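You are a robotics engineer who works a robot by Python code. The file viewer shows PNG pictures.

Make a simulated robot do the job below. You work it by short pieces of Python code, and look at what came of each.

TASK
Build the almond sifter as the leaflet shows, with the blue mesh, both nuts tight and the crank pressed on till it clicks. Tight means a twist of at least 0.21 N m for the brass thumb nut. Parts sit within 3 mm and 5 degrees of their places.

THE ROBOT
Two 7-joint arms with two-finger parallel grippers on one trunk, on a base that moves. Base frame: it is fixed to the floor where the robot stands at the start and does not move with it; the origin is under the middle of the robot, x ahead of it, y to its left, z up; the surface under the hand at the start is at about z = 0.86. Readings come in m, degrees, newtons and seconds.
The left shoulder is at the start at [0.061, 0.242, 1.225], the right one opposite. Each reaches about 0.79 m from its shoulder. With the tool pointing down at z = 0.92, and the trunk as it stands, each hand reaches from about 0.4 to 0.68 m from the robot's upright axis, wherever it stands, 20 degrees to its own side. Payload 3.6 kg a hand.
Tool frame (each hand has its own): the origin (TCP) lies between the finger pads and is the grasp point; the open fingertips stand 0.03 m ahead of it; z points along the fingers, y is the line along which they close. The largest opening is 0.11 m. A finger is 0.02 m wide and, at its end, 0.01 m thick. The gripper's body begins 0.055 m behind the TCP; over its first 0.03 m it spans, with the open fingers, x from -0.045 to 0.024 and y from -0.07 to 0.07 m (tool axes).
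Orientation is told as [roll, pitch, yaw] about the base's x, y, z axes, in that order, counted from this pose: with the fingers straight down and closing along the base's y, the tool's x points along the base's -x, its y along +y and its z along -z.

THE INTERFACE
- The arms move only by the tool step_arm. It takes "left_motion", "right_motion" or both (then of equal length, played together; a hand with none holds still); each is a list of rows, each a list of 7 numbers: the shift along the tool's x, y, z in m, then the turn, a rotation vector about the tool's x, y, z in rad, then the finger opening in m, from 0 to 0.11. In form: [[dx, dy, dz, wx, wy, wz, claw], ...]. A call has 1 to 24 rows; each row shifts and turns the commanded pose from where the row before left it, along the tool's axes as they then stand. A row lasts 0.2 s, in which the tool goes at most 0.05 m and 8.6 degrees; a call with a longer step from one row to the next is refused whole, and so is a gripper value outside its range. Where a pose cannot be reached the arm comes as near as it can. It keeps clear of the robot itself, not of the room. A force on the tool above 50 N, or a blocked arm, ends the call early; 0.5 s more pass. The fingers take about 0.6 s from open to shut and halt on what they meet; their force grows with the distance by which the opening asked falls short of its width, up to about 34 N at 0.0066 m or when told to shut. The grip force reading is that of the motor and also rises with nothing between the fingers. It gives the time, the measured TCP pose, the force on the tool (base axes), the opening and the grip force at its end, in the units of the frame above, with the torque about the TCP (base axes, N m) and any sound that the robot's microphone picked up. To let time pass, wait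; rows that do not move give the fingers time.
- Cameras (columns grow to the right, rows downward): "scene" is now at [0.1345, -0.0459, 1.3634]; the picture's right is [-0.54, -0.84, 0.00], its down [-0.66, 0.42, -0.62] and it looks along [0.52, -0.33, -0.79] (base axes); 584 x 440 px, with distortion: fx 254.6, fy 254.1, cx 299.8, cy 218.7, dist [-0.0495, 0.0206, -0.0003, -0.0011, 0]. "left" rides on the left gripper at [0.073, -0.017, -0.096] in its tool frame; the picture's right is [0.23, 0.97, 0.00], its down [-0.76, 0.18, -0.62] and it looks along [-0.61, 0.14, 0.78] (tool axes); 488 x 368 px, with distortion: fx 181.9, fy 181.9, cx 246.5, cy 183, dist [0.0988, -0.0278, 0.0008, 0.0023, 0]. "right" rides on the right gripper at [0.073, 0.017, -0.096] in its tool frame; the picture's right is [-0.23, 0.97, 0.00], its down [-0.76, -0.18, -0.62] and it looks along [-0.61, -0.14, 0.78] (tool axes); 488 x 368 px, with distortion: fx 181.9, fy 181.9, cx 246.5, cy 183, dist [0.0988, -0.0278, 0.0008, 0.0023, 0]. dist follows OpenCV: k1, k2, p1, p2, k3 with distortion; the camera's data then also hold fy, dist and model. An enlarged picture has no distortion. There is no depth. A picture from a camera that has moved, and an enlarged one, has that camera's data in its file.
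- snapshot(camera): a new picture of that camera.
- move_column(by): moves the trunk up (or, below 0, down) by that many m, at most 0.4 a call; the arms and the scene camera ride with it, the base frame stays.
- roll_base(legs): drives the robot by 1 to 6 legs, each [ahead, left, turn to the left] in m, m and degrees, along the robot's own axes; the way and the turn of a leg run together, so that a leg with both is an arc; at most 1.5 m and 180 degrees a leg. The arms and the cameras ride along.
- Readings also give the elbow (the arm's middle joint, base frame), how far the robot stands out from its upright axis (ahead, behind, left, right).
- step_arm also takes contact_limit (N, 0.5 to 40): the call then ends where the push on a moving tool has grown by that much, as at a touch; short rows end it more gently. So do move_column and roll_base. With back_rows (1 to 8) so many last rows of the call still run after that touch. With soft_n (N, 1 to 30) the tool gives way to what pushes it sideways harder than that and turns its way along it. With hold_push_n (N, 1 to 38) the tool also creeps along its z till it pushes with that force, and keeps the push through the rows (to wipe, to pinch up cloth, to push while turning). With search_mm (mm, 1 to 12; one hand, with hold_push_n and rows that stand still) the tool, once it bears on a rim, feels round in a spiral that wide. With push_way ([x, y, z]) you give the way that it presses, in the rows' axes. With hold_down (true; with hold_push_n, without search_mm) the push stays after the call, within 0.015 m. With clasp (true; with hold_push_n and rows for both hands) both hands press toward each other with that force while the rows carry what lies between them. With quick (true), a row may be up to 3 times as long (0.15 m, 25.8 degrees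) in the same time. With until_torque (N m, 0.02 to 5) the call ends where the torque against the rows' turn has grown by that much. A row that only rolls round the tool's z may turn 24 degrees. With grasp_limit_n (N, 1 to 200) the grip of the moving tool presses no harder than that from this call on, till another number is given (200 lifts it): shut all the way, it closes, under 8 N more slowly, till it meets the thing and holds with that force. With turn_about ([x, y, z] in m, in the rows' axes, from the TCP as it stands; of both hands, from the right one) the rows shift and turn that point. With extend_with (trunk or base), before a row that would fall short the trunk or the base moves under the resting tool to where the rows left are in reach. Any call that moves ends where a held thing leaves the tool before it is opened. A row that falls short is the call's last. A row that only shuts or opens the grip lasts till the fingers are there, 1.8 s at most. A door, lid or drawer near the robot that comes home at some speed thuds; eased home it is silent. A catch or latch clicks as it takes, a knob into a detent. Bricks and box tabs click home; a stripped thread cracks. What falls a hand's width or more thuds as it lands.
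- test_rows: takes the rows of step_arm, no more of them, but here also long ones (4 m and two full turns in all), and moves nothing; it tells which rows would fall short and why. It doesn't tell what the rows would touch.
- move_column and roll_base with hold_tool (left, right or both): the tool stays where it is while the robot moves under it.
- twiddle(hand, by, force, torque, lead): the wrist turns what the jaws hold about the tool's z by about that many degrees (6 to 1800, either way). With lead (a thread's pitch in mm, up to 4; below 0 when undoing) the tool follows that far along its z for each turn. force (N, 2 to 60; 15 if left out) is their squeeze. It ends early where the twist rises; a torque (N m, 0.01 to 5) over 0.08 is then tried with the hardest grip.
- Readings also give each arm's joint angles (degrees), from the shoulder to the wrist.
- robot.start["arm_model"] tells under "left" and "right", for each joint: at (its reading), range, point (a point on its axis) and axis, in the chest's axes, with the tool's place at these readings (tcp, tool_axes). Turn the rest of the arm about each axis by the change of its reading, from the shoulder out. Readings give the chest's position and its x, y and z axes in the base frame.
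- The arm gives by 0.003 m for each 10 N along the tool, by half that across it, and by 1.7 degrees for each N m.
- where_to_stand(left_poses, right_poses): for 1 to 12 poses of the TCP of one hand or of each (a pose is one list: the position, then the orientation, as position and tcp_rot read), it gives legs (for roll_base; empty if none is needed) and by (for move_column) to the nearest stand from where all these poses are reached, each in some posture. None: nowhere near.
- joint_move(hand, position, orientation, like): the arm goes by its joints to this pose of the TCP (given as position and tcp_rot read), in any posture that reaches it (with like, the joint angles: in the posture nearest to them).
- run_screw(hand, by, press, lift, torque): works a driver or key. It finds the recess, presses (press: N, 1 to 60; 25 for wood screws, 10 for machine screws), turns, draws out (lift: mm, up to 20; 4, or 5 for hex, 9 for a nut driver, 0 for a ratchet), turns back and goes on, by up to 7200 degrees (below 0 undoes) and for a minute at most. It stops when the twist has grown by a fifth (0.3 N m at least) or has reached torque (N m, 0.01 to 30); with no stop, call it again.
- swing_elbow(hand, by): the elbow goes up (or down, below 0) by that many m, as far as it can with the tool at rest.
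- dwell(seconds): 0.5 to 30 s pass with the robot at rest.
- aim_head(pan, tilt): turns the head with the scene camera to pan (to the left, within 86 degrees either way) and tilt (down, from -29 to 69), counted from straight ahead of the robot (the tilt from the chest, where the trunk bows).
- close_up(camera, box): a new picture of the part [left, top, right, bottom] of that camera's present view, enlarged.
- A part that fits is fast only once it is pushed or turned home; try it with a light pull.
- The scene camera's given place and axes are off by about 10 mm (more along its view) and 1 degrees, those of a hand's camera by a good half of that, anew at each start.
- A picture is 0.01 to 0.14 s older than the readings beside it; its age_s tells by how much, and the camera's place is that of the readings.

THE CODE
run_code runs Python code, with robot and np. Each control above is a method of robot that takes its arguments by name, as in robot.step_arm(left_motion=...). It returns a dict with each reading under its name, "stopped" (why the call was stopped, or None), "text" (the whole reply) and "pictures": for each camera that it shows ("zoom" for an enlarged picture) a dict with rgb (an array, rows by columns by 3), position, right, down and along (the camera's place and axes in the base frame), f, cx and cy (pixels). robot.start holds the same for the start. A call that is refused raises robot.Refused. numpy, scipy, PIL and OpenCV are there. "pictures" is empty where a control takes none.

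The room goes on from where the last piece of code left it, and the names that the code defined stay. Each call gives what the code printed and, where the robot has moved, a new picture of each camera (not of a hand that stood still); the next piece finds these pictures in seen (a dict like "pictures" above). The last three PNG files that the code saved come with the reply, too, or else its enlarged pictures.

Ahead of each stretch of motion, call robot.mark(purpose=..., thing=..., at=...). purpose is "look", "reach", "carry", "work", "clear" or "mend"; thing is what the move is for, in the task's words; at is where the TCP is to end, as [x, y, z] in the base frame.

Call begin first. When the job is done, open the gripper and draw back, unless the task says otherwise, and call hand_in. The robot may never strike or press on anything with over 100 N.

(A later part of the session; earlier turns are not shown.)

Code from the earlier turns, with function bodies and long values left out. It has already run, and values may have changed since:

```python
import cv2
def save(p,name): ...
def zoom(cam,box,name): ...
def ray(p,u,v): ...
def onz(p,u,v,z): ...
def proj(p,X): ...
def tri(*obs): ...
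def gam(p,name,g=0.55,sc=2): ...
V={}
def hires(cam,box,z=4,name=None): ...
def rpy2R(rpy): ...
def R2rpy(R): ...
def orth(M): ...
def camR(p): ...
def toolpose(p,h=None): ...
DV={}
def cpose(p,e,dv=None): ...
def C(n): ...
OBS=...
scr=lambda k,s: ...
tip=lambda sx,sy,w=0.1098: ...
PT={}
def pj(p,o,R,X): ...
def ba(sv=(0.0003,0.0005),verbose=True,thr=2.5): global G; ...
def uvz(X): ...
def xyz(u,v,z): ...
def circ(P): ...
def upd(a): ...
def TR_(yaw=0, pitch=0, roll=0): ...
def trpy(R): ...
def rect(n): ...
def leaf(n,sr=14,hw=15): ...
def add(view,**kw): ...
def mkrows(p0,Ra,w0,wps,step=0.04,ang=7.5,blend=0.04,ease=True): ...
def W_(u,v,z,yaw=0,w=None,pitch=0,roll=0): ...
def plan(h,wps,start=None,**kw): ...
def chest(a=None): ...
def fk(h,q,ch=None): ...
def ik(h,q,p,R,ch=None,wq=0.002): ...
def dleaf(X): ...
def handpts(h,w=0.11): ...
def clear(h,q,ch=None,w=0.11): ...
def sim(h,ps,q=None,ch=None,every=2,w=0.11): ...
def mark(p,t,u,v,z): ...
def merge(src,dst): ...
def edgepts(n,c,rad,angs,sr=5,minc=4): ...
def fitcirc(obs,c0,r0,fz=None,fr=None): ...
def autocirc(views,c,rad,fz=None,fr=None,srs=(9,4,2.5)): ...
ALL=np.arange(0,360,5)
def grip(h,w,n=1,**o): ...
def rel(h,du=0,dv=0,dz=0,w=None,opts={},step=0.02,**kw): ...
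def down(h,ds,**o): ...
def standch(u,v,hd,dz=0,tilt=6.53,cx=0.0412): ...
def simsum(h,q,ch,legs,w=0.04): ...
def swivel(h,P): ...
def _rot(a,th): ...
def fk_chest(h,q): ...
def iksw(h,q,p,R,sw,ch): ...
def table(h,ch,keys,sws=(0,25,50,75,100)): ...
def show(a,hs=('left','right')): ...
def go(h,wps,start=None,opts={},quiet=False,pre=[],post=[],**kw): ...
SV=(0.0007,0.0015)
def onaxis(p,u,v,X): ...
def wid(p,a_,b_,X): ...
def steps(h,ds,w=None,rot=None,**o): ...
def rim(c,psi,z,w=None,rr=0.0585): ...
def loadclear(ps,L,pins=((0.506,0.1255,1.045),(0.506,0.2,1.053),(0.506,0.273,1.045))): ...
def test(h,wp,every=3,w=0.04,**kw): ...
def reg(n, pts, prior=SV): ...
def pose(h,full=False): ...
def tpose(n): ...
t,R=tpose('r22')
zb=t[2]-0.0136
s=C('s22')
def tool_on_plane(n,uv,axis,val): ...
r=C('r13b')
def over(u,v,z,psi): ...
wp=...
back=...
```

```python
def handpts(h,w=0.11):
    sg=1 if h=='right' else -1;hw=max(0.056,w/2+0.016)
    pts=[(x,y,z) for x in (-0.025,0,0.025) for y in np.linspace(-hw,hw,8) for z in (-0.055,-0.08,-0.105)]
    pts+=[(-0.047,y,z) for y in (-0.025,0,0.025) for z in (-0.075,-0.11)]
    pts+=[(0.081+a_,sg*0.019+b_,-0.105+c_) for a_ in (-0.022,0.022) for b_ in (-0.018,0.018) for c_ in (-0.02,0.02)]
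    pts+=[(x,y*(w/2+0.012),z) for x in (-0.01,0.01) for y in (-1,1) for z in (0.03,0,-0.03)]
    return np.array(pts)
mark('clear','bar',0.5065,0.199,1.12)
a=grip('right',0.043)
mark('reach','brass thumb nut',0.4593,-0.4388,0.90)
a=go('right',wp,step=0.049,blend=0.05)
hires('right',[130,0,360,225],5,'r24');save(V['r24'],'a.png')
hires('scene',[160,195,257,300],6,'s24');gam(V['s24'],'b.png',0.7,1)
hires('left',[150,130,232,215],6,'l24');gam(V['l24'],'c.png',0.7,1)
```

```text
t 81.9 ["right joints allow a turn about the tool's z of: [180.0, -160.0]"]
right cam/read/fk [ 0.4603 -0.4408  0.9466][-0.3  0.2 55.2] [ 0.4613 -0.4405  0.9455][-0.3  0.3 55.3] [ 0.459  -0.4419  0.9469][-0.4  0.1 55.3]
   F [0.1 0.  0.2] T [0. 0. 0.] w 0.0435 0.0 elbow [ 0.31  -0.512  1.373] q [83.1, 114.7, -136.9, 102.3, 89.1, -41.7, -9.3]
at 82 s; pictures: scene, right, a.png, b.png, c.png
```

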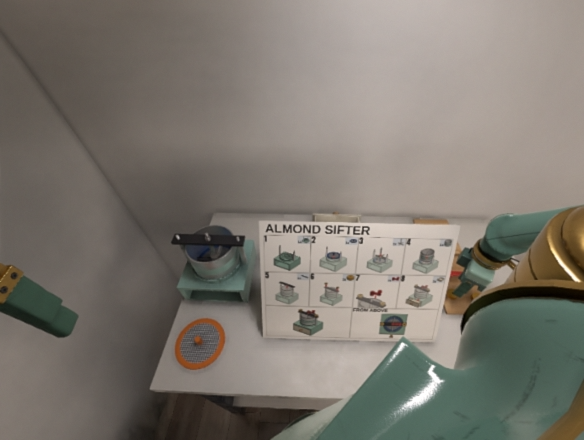

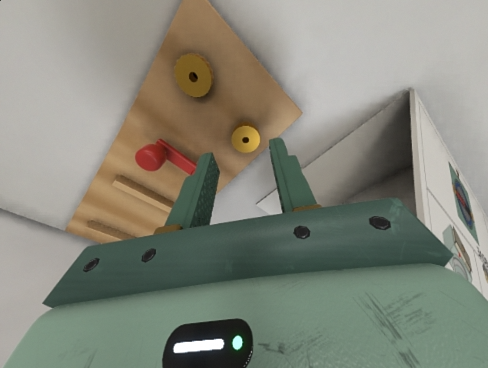

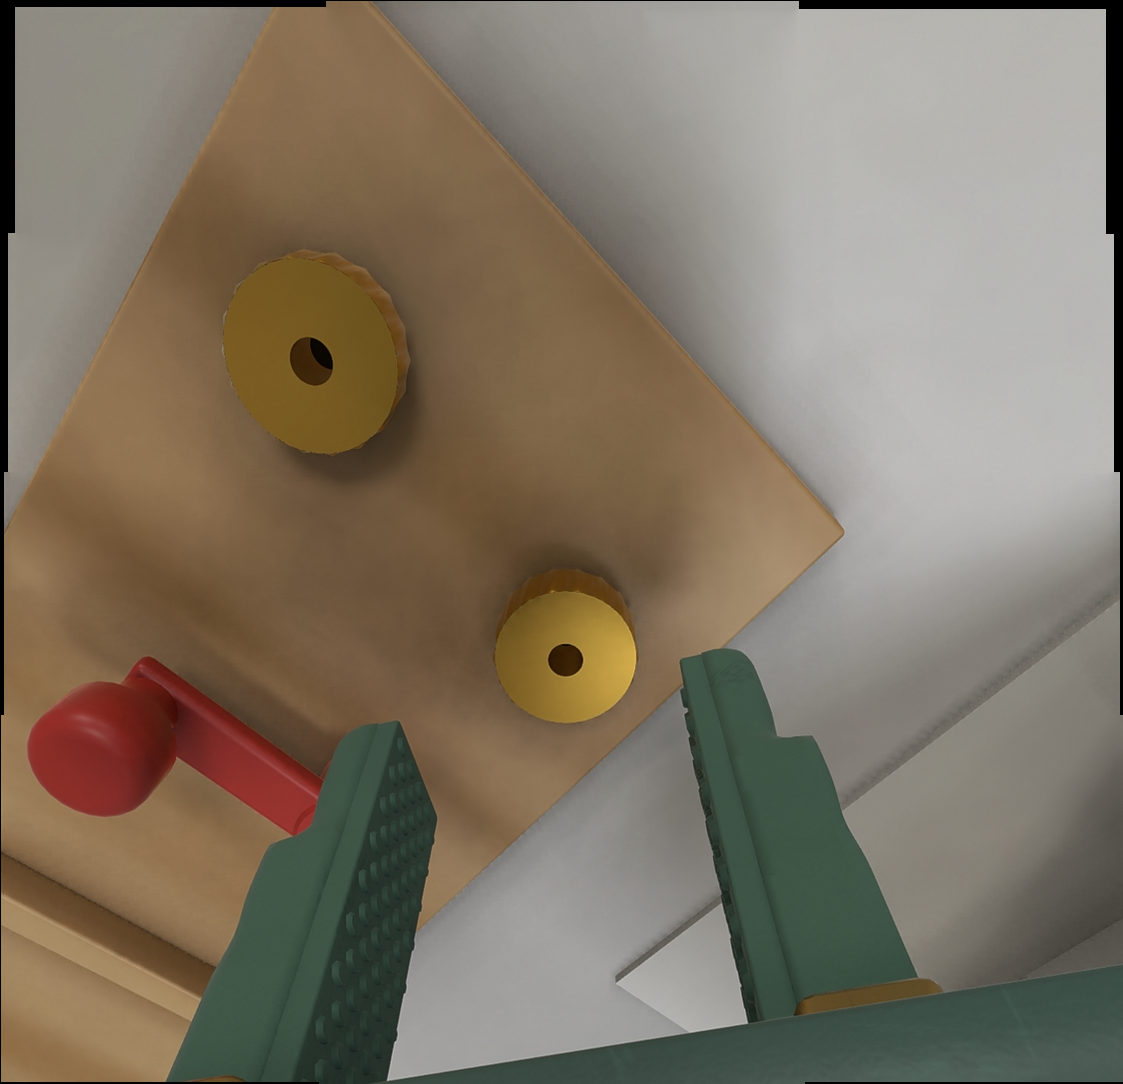

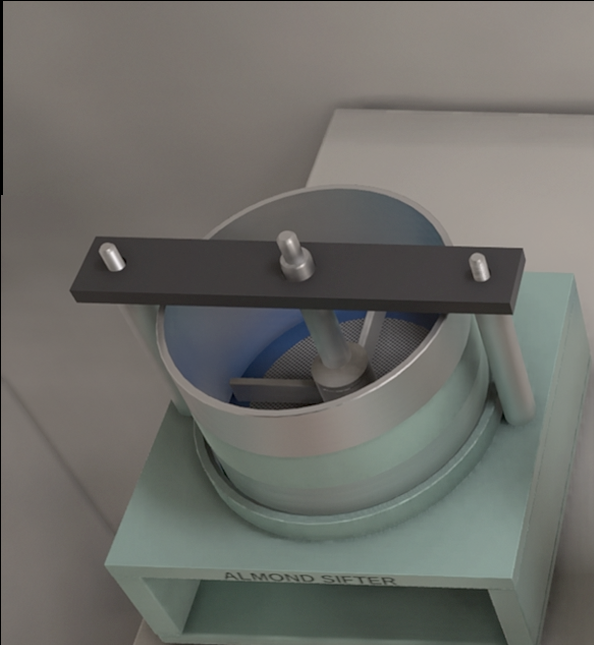

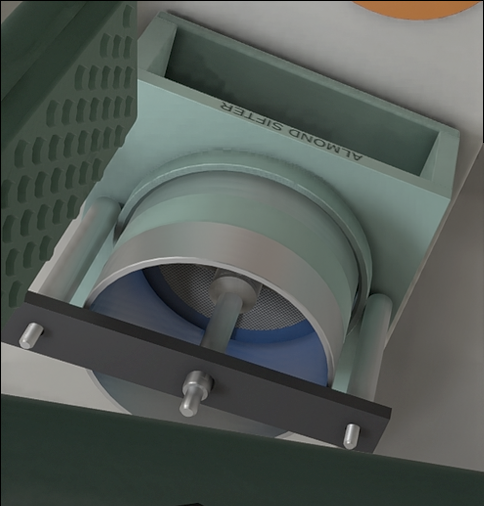

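```python
add('r24',nutL=(565.5,660),nutR=(311.5,361),trayC=(843,533));add('r14b',nutL=(487.5,338),nutR=(224.5,729),trayC=(159,25));add('r13b',trayC=(118,61));merge('r13b','r13')
ba(SV);DV['r13b']=DV['r13']
for n in ('nutL','nutR','trayC'): print(n,uvz(PT[n]))
t,R=tpose('r24');print(uvz(t),trpy(R),DV['r24'],R.T@(PT['nutL']-t))
r=C('r24');d=(PT['nutL']-r['position'])*[1,1,0];d/=np.linalg.norm(d);print('bottom',uvz(onaxis(r,566,569,PT['nutL']-0.0138*d)))
autocirc({'r24':ALL},PT['nutL'],0.0136,fz=PT['nutL'][2],srs=(3,2))
```

```text
rms 0.6863452014729482 [(('hBFR', 's1'), array([1.4, 2.9])), (('studL', 's0'), array([-0.1, -2.9])), (('studR', 'l8'), array([-2.2,  1.9]))]
scene [-4.7 -5.2 20.1] [-0.74  0.66  0.99] +- [0.6 0.9 0.9] [0.07 0.06 0.05]
left [ 0.9  3.8 -4.6] [ 0.19  0.51 -0.14] +- [0.2 0.6 0.9] [0.06 0.05 0.05]
right [ 2.7  1.  -0.9] [0.21 0.1  0.21] +- [0.2 0.6 0.9] [0.07 0.06 0.05]
G [ 0.0234  0.0253  0.046  -0.063   0.0097  0.0558  0.0306]
nutL [ 0.4593 -0.4387  0.8817]
nutR [ 0.4485 -0.5021  0.8817]
trayC [ 0.4095 -0.4116  0.8653]
[ 0.4596 -0.4409  0.9466] [-0.2919  0.268  55.2581] [-0.0006  0.0001  0.     -0.0001  0.0005  0.0007] [-0.002   0.0019  0.0649]
bottom [ 0.449  -0.4479  0.8712]
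circle [ 0.4593 -0.4388  0.8817] 0.01351 0.01 72
at 82 s; pictures: none, as the robot has not moved
```

```python
a=go('right',[W_(0.4593,-0.4388,0.9025,55.2,pitch=0.1,roll=-0.15)],start=(t,R),step=0.02)
if not a['stopped']:
    a=grip('right',0.0);show(a,('right',))
hires('right',[160,60,320,215],6,'r25');save(V['r25'],'a.png')
hires('scene',[420,240,517,320],6,'s25');gam(V['s25'],'b.png',0.7,1)
```

```text
t 83.1 ["right joints allow a turn about the tool's z of: [180.0, -160.0]"]
right cam/read/fk [ 0.4595 -0.4389  0.9036][-0.1 -0.  55.3] [ 0.4605 -0.4393  0.9026][ 0.1 -0.2 55.2] [ 0.4593 -0.439   0.9017][-0.  -0.2 55.3]
   F [0.2 0.3 0.3] T [-0.01 -0.02 -0.02] w 0.0435 0.0 elbow [ 0.37  -0.478  1.368] q [73.7, 100.7, -143.0, 95.5, 89.9, -22.1, -9.7]
t 83.7 ["right joints allow a turn about the tool's z of: [180.0, -160.0]"]
right cam/read/fk [ 0.4601 -0.4383  0.9032][-0.1 -0.1 55.2] [ 0.4609 -0.4392  0.9034][ 0.1 -0.2 55.2] [ 0.4602 -0.4392  0.9019][-0.  -0.2 55.3]
   F [ 0.1 -0.6 -0.2] T [-0.05 -0.02 -0.02] w 0.0263 34.0 elbow [ 0.37  -0.478  1.368] q [73.7, 100.7, -142.9, 95.4, 90.2, -22.2, -9.9]
at 84 s; pictures: scene, right, a.png, b.png
```

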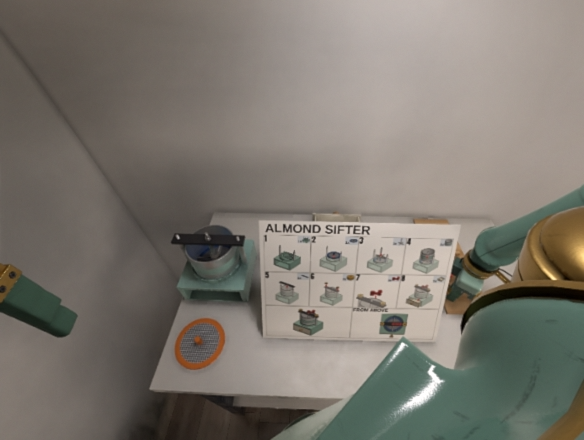

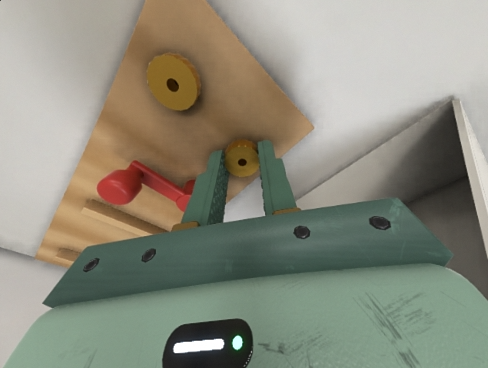

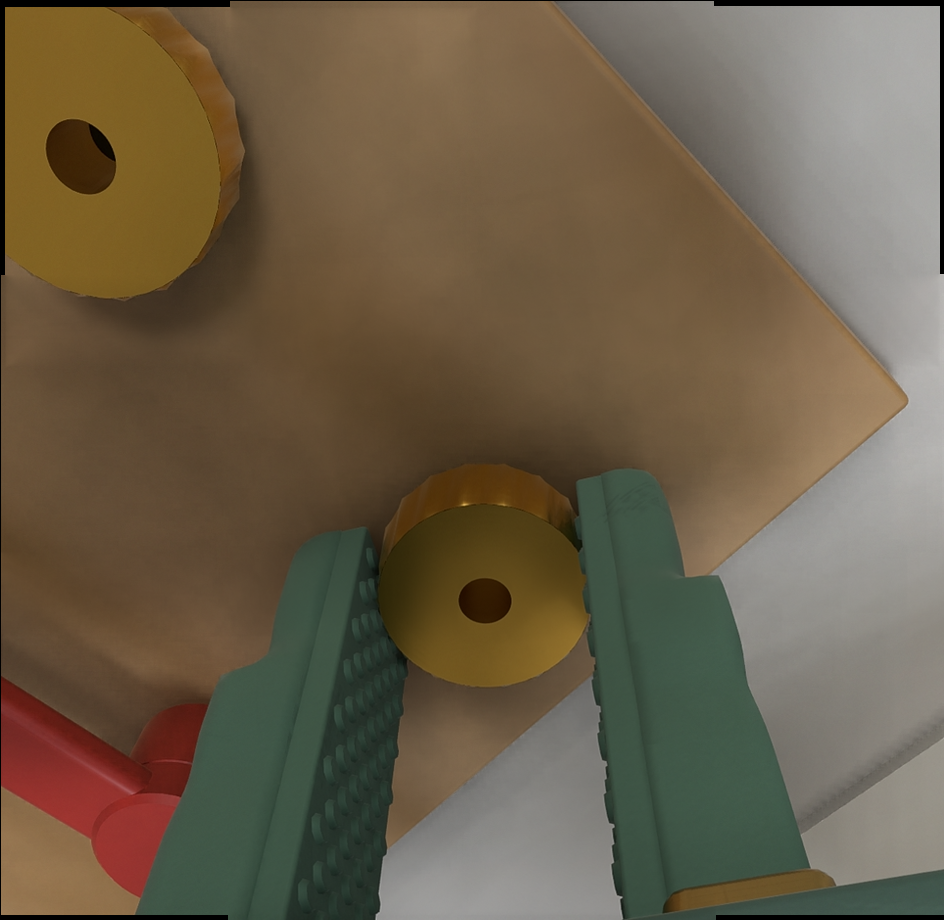

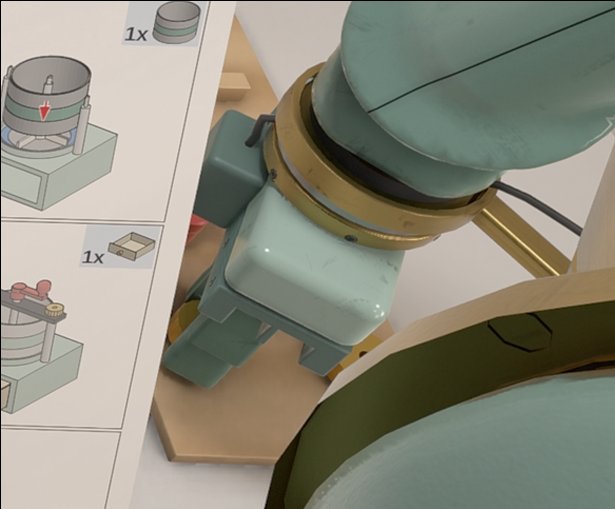

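```python
reg('r25',dict(nutR=(81,157),trayC=(908,401)));t,R=tpose('r25');noff=R.T@(onz(C('r25'),485,601,0.8817)-t);print(noff)
wp=[W_(0.462,-0.452,1.03,55),W_(0.56,-0.47,1.14,60),W_(0.615,-0.3,1.17,70),W_(0.60,0.17,1.16,105),W_(0.5058,0.2733,1.13,120),W_(0.5058,0.2733,1.086,120)]
if test('right',wp,step=0.049,blend=0.05,w=0.027):
    mark('carry','brass thumb nut',0.5058,0.2733,1.076)
    a=go('right',wp,step=0.049,blend=0.05)
    hires('right',[130,0,360,225],5,'r26');gam(V['r26'],'a.png',0.7,1)
    hires('scene',[160,195,257,300],6,'s26');gam(V['s26'],'b.png',0.7,2)
    hires('left',[150,130,232,215],6,'l26');gam(V['l26'],'c.png',0.7,2)
```

```text
r25 [ 0.48 -0.13  0.38] [-0.   -0.02 -0.  ] [-0.1  0.1  0.1  0.1]
[ 0.0004 -0.0002  0.0219]
0 [ 0.461 -0.441  0.927] 0.0 [  72.  107. -136.   99.   91.  -30.  -11.] elb [ 0.35 -0.49  1.38] {'up': 0.263, 'fore': 0.039, 'wr': 0.035, 'hand': 0.033, 'wall': 0.254}
3 [ 0.49  -0.457  1.061] 0.0 [  65.  125. -106.  108.  110.  -58.  -18.] elb [ 0.28 -0.51  1.44] {'up': 0.326, 'fore': 0.115, 'wr': 0.061, 'hand': 0.049, 'wall': 0.225}
6 [ 0.572 -0.433  1.146] 0.0 [ 61. 119. -84.  98. 125. -80. -19.] elb [ 0.31 -0.5   1.44] {'up': 0.314, 'fore': 0.193, 'wr': 0.124, 'hand': 0.086, 'wall': 0.142}
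9 [ 0.611 -0.296  1.168] 0.0 [ 59. 103. -67. 101. 124. -96.   1.] elb [ 0.38 -0.47  1.41] {'up': 0.263, 'fore': 0.207, 'wr': 0.148, 'hand': 0.096, 'wall': 0.103}
12 [ 0.61  -0.152  1.167] 0.0 [  64.   81.  -62.  102.  122. -111.   18.] elb [ 0.45 -0.39  1.35] {'up': 0.181, 'fore': 0.183, 'wr': 0.146, 'hand': 0.096, 'wall': 0.106}
15 [ 0.606 -0.006  1.164] 0.0 [  72.   57.  -66.   90.  121. -121.   23.] elb [ 0.5  -0.27  1.32] {'up': 0.143, 'fore': 0.15, 'wr': 0.141, 'hand': 0.092, 'wall': 0.113}
18 [0.6   0.138 1.16 ] 0.0 [  78.   30.  -67.   63.  114. -122.   11.] elb [ 0.49 -0.13  1.32] {'up': 0.14, 'fore': 0.147, 'wr': 0.149, 'hand': 0.107, 'wall': 0.115}
21 [0.525 0.253 1.136] 0.0 [  79.    8.  -68.   43.  105. -115.   -3.] elb [ 0.43 -0.02  1.32] {'up': 0.149, 'fore': 0.151, 'wr': 0.179, 'hand': 0.137, 'wall': 0.189}
23 [0.506 0.273 1.086] 0.0 [  77.    1.  -70.   33.   99. -106.  -13.] elb [0.4  0.01 1.3 ] {'up': 0.146, 'fore': 0.134, 'wr': 0.173, 'hand': 0.119, 'wall': 0.208}
24 every row is in reach
t 89.0 ["right joints allow a turn about the tool's z of: [180.0, -150.0]"]
right cam/read/fk [0.5082 0.276  1.0866][ -0.    0.3 119.9] [0.5086 0.2751 1.0858][ -0.1   0.2 119.9] [0.5068 0.2743 1.0842][ -0.    0.3 120. ]
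   F [-0.6 -0.2  0.4] T [-0.03  0.01 -0.02] w 0.0263 33.9 elbow [0.39  0.013 1.298] q [74.6, -1.2, -61.9, 30.9, 91.5, -108.1, -14.2]
at 89 s; pictures: scene, right, a.png, b.png, c.png
```

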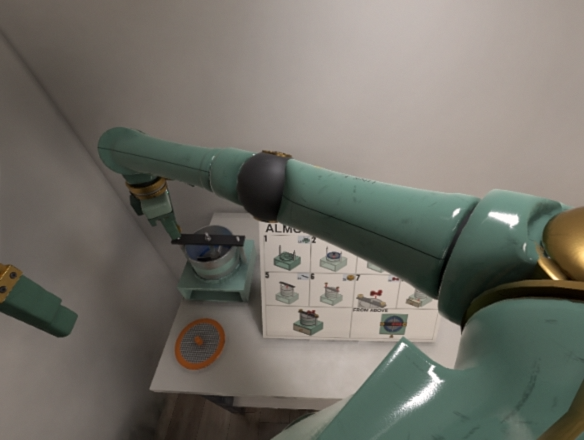

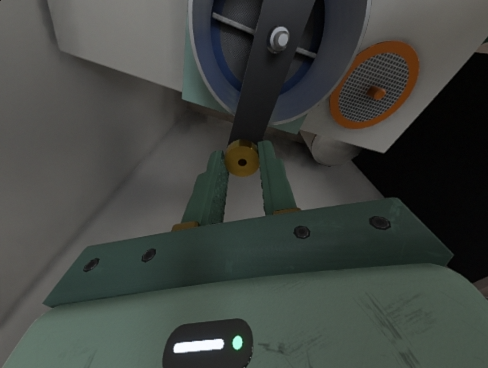

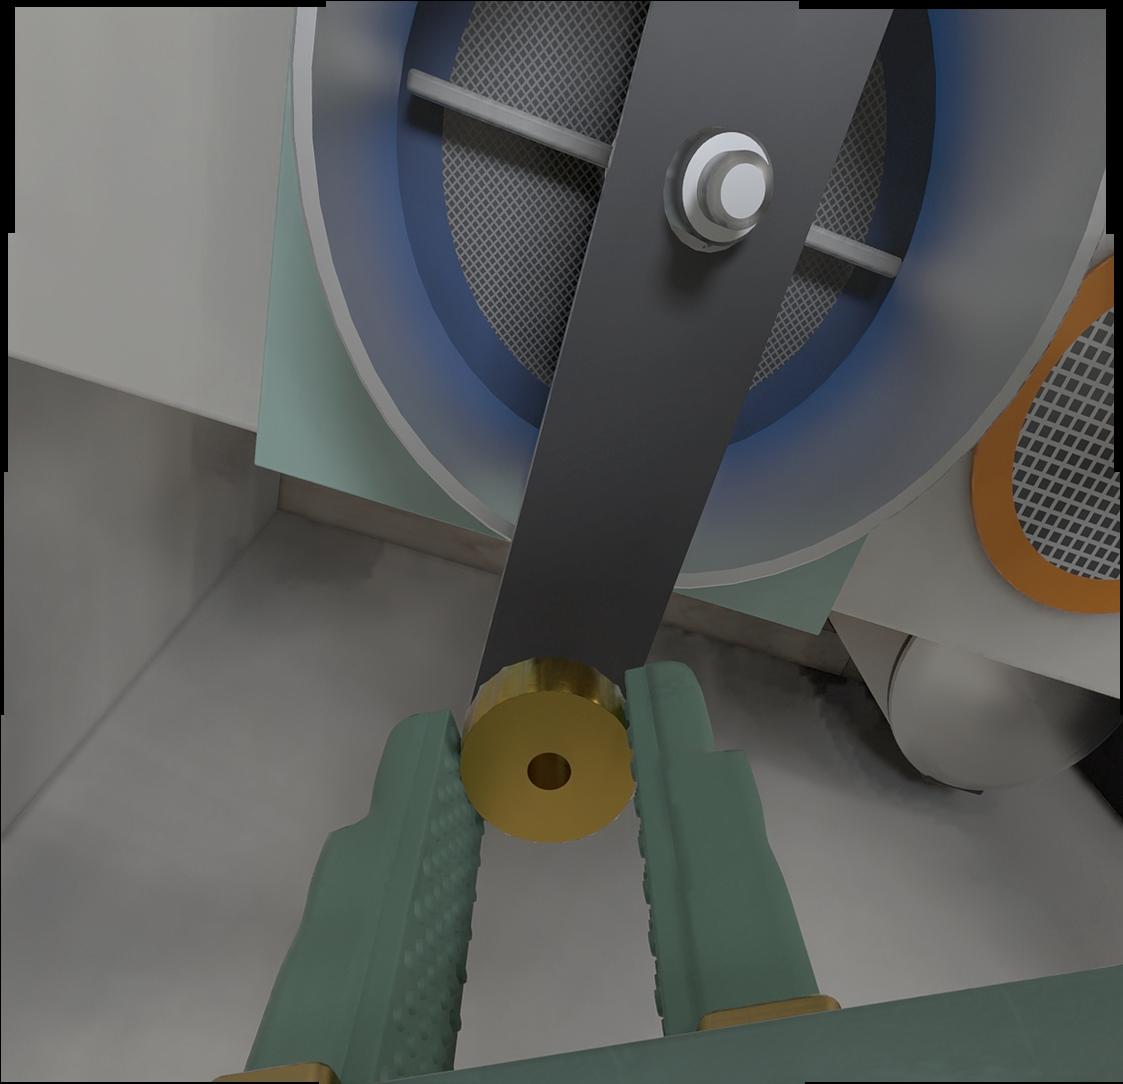

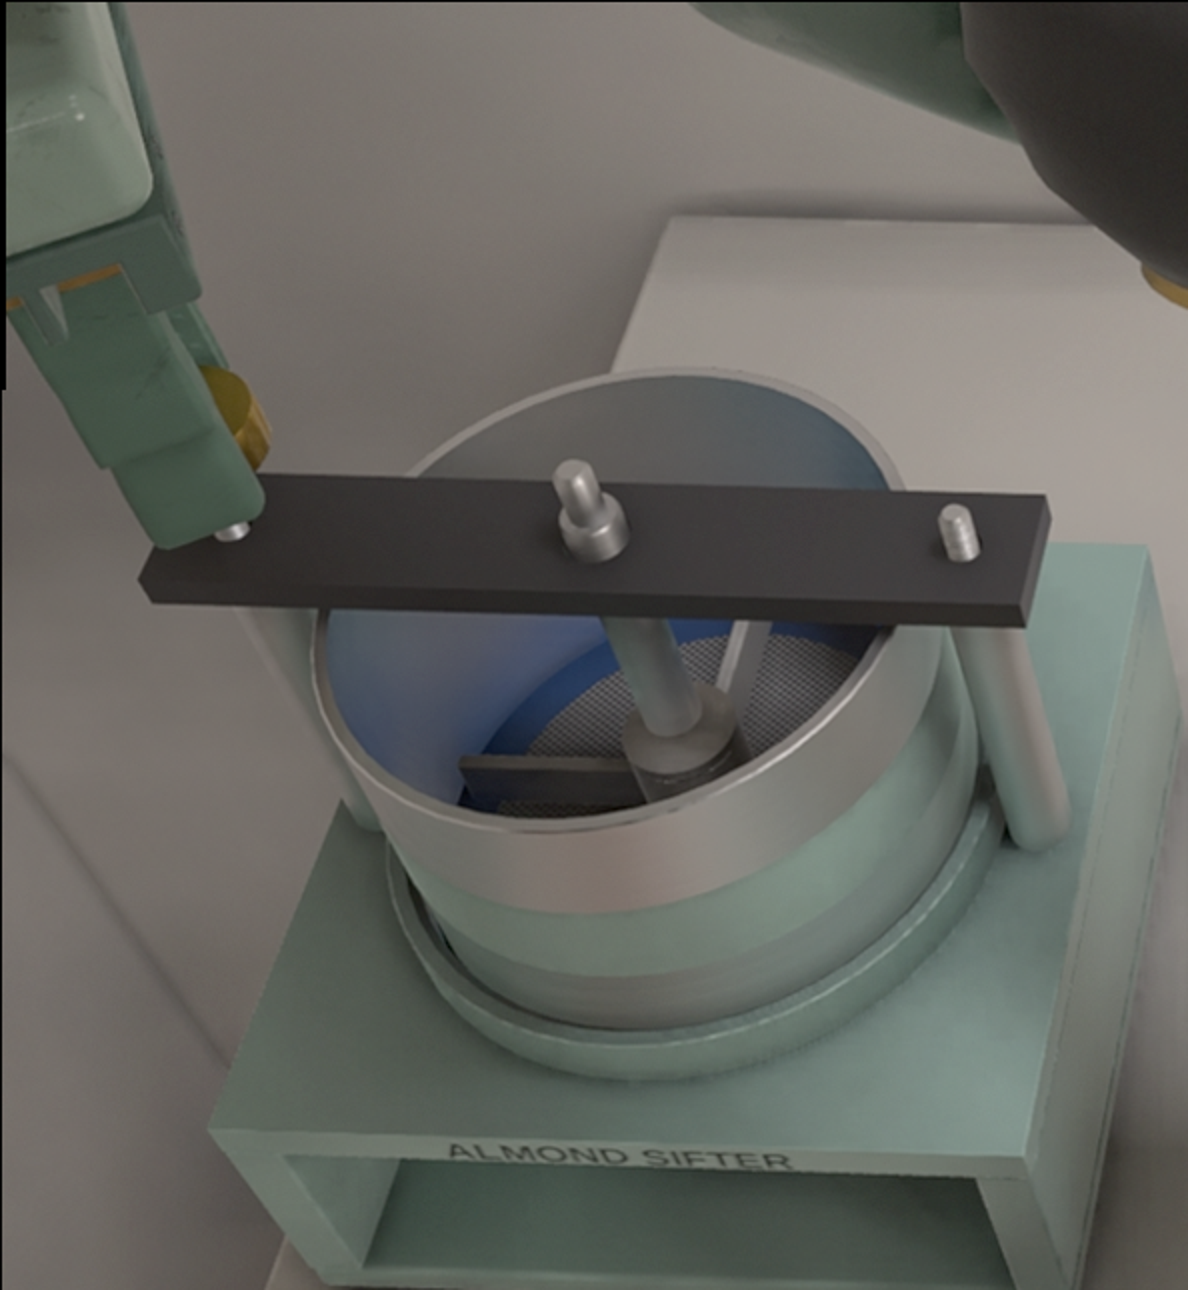

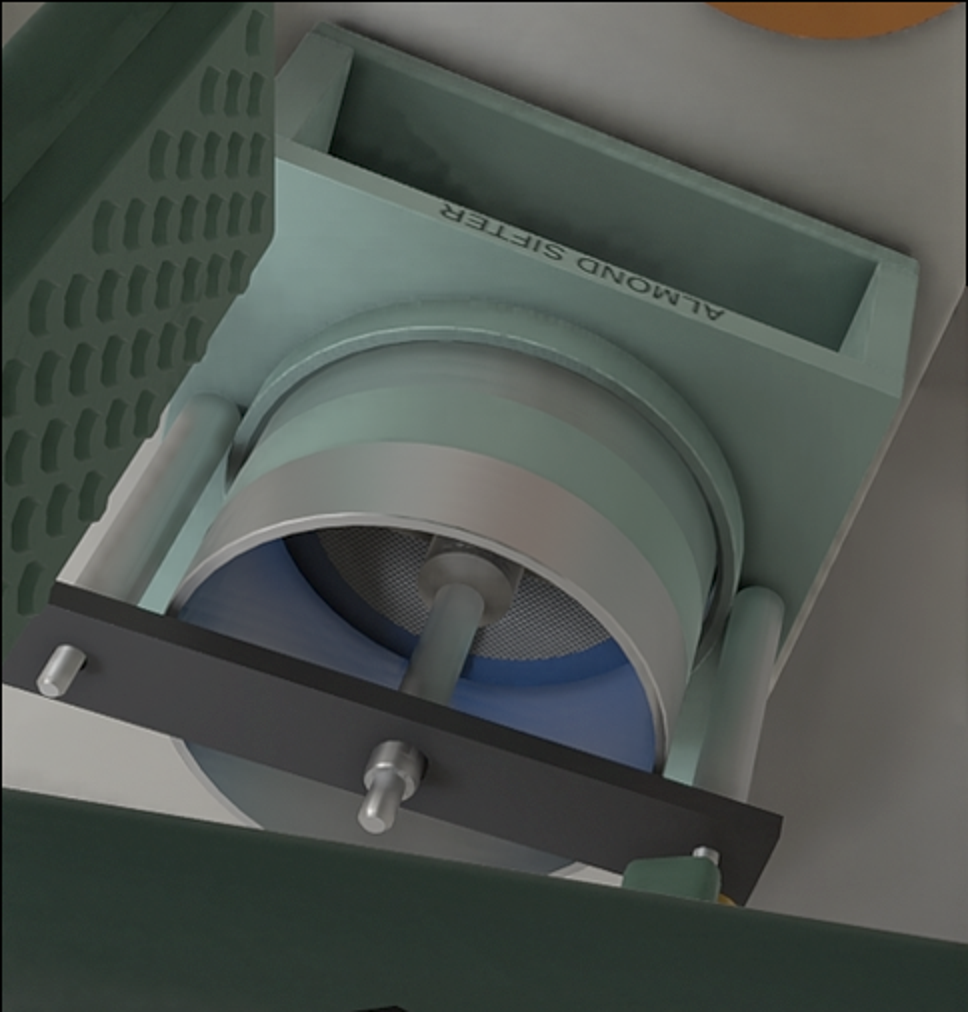

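```python
add('r26',shaft=(743,191),hTBL=(254,464),hTFL=(819,635))
add('r22',hTBR=(85,231),hTFL=(885,763),studR=(383,201),shaft=(544,806))
add('r23',hTBR=(40,230),studR=(359,200),shaft=(553,896))
OBS['studL'].pop('s0')
ba(SV)
for n in ('studL','studR','shaft','postL','postR','hTFL','hTBL','hTFR','hTBR'): print(n,uvz(PT[n]))
t,R=tpose('r26');print(uvz(t),trpy(R),DV['r26']);nt=onz(C('r26'),549,771.5,t[2]-0.0219);print('nut',uvz(nt),uvz(t+R@noff))
r=C('r26');print('bar edges',[uvz(onz(r,*uv,1.033))[:2] for uv in [(482,665),(650,3),(646,660),(891,12)]])
```

```text
rms 0.6785656310420903 [(('hBFR', 's1'), array([1.4, 3. ])), (('studR', 'l8'), array([-2.2,  1.9]))]
scene [-4.9 -5.2 19.9] [-0.74  0.66  1.  ] +- [0.5 0.9 0.9] [0.06 0.06 0.05]
left [ 0.9  3.8 -4.8] [ 0.19  0.54 -0.13] +- [0.2 0.6 0.9] [0.06 0.05 0.05]
right [ 2.7  1.  -1.1] [0.21 0.12 0.2 ] +- [0.2 0.6 0.9] [0.06 0.06 0.05]
G [ 0.0234  0.0253  0.0462 -0.0631  0.0097  0.0558  0.0307]
studL [0.5058 0.2736 1.0444]
studR [0.5056 0.1258 1.0441]
shaft [0.5063 0.1994 1.054 ]
postL [0.5051 0.2735 1.0252]
postR [0.5048 0.1257 1.0253]
hTFL [0.4261 0.2844 0.9355]
hTBL [0.5857 0.2846 0.9343]
hTFR [0.4259 0.1154 0.9339]
hTBR [0.5853 0.115  0.9342]
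[0.5075 0.2746 1.0859] [  0.0551   0.317  119.9289] [-0.0009 -0.0011 -0.0006 -0.0008  0.0011  0.0014]
nut [0.5078 0.2742 1.064 ] [0.5079 0.2742 1.064 ]
bar edges [array([0.5206, 0.2748]), array([0.521 , 0.1854]), array([0.4928, 0.2655]), array([0.4928, 0.1777])]
at 89 s; pictures: none, as the robot has not moved
```

```python
def track(src,dst,pts,hw=22,sr=30):
    # find known points of view src in view dst by patch matching
    out={};a_,b_=[cv2.cvtColor(V[k]['rgb'],cv2.COLOR_RGB2GRAY).astype(np.float32) for k in (src,dst)]
    for n,uv in pts.items():
        q=proj(C(dst),PT[n])[0];ps,pd=C(src),C(dst);sc=(pd['f']/((PT[n]-pd['position'])@pd['along']))/(ps['f']/((PT[n]-ps['position'])@ps['along']))
        T=cv2.warpAffine(a_,np.array([[sc,0,hw-sc*uv[0]],[0,sc,hw-sc*uv[1]]]),(2*hw+1,2*hw+1));I=cv2.getRectSubPix(b_,(2*(hw+sr)+1,)*2,tuple(map(float,q)))
        m=cv2.matchTemplate(I,T,cv2.TM_CCOEFF_NORMED);_,mx,_,(x,y)=cv2.minMaxLoc(m)
        if mx>0.85 and 0<x<2*sr and 0<y<2*sr:
            dx=0.5*(m[y,x-1]-m[y,x+1])/(m[y,x-1]-2*m[y,x]+m[y,x+1]);dy=0.5*(m[y-1,x]-m[y+1,x])/(m[y-1,x]-2*m[y,x]+m[y+1,x]);out[n]=(q[0]+x+dx-sr,q[1]+y+dy-sr)
    return out
a=steps('right',[(-0.0018,-0.0006,-0.0035)])
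hires('right',[130,0,360,225],5,'r27');P26={k:OBS[k]['r26'] for k in ('shaft','hTBL','hTFL')}
reg('r27',track('r26','r27',P26));t,R=tpose('r27');e=uvz(PT['studL']-(t+R@(noff+[0,0,0.012])));print('error',e)
if np.hypot(*e[:2])<0.0015:
    a=steps('right',[(0.7*e[0],0.7*e[1],-0.0015)]+[0.001]*12,contact_limit=3)
hires('right',[130,0,360,225],5,'r28');gam(V['r28'],'a.png',0.7,1)
reg('r28',track('r26','r28',P26));t,R=tpose('r28');print('error',uvz(PT['studL']-(t+R@(noff+[0,0,0.012]))))
hires('scene',[160,195,257,300],6,'s28');gam(V['s28'],'b.png',0.7,1)
```

```text
t 90.1 ["right joints allow a turn about the tool's z of: [180.0, -160.0]"]
right cam/read/fk [0.5056 0.2738 1.0816][ -0.1   0.3 119.9] [0.5068 0.2743 1.082 ][ -0.1   0.2 119.9] [0.5059 0.2734 1.0807][ -0.1   0.2 119.8]
   F [ 0.2 -1.  -0.9] T [ 0.01 -0.01  0.02] w 0.0263 33.8 elbow [0.388 0.007 1.294] q [74.0, -0.7, -62.0, 32.0, 91.3, -107.9, -13.7]
r27 [ 0.31 -0.44 -0.21] [0.01 0.03 0.04] [-0.3 -0.2  0.4  0.3  0.1  0.1]
error [-0.0007  0.0005 -0.0031]
t 91.6 ["right joints allow a turn about the tool's z of: [180.0, -150.0]", "stopped in row 5 (right hand): the force on the tool changed by as much as was asked; the commanded pose now lies on the row's line, as far along as the tool got"]
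right cam/read/fk [0.5049 0.2744 1.0805][ -0.1   0.3 119.9] [0.5049 0.2734 1.0809][ -0.1   0.2 119.9] [0.5049 0.2735 1.0785][ -0.1   0.2 119.8]
   F [ 0.1 -0.2 -0.4] T [ 0.03 -0.03 -0.01] w 0.0263 34.2 elbow [0.393 0.008 1.294] q [73.8, -0.8, -62.0, 31.9, 91.1, -107.6, -13.8]
r28 [ 0.02 -0.39 -0.7 ] [-0.02  0.04  0.01] [-0.2 -0.1  0.7 -0.1 -0.2  0. ]
error [ 0.0003  0.0001 -0.0014]
at 92 s; pictures: scene, right, a.png, b.png
```

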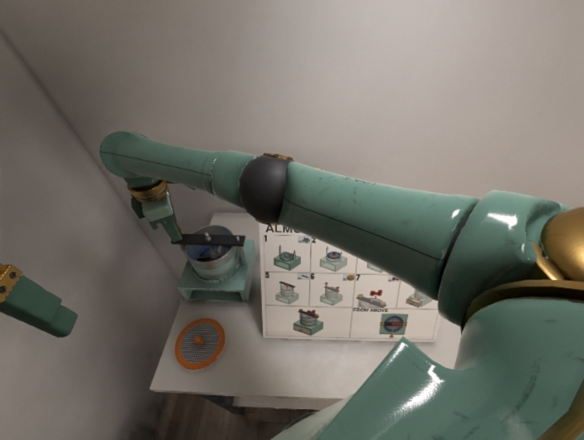

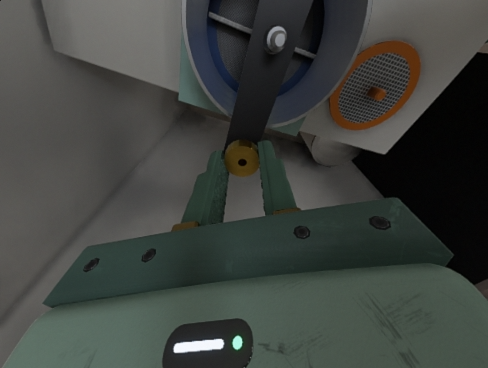

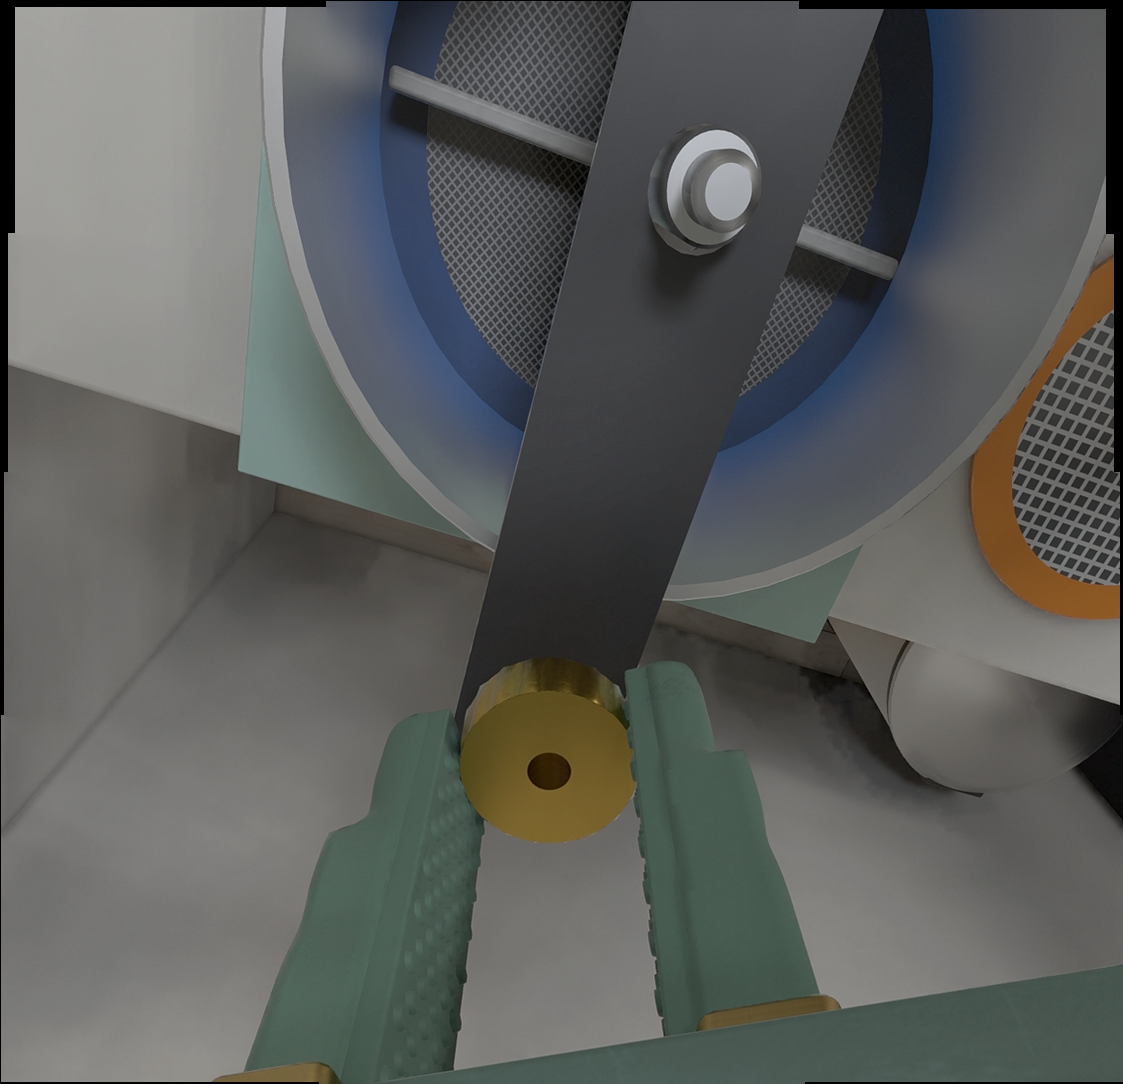

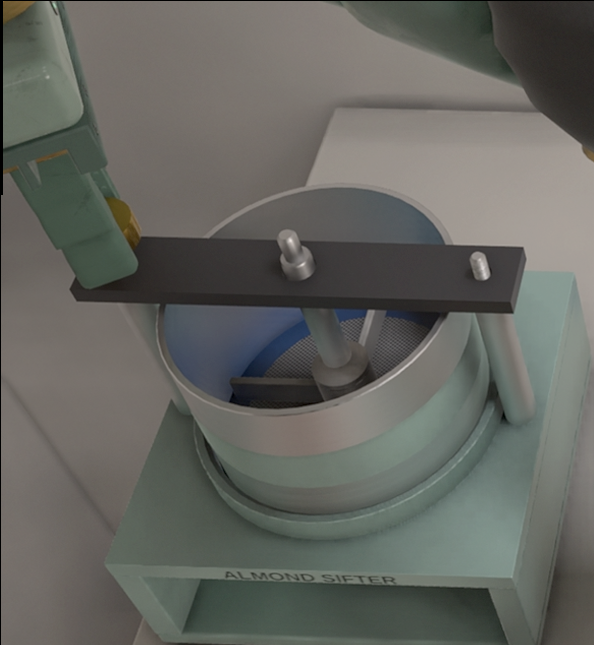

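```python
mark('work','brass thumb nut',0.5058,0.2736,1.068)
a=upd(robot.step_arm(right_motion=[[0,0,0,0,0,0,0.0]]*2+[[0,0,0,0,0,np.radians(17),0.0]]*10,hold_push_n=4,until_torque=0.15));show(a,('right',))
hires('right',[130,0,360,225],5,'r29');gam(V['r29'],'a.png',0.7,1)
hires('scene',[160,195,257,300],6,'s29');gam(V['s29'],'b.png',0.7,2)
hires('left',[150,130,232,215],6,'l29');gam(V['l29'],'c.png',0.7,2)
```

```text
t 94.4 ["right joints allow a turn about the tool's z of: [20.0, -320.0]"]
right cam/read/fk [0.5062 0.2745 1.0735][ -0.2  -0.2 -50.4] [0.5071 0.2737 1.072 ][ -0.1  -0.2 -50.4] [0.5057 0.2732 1.0731][ -0.1  -0.2 -50.3]
   F [2.1 1.8 3.5] T [0.02 0.01 0.01] w 0.0263 34.4 elbow [0.38  0.014 1.286] q [72.0, -2.6, -54.8, 29.6, 84.0, -108.2, 154.3]
at 94 s; pictures: scene, right, a.png, b.png, c.png
```

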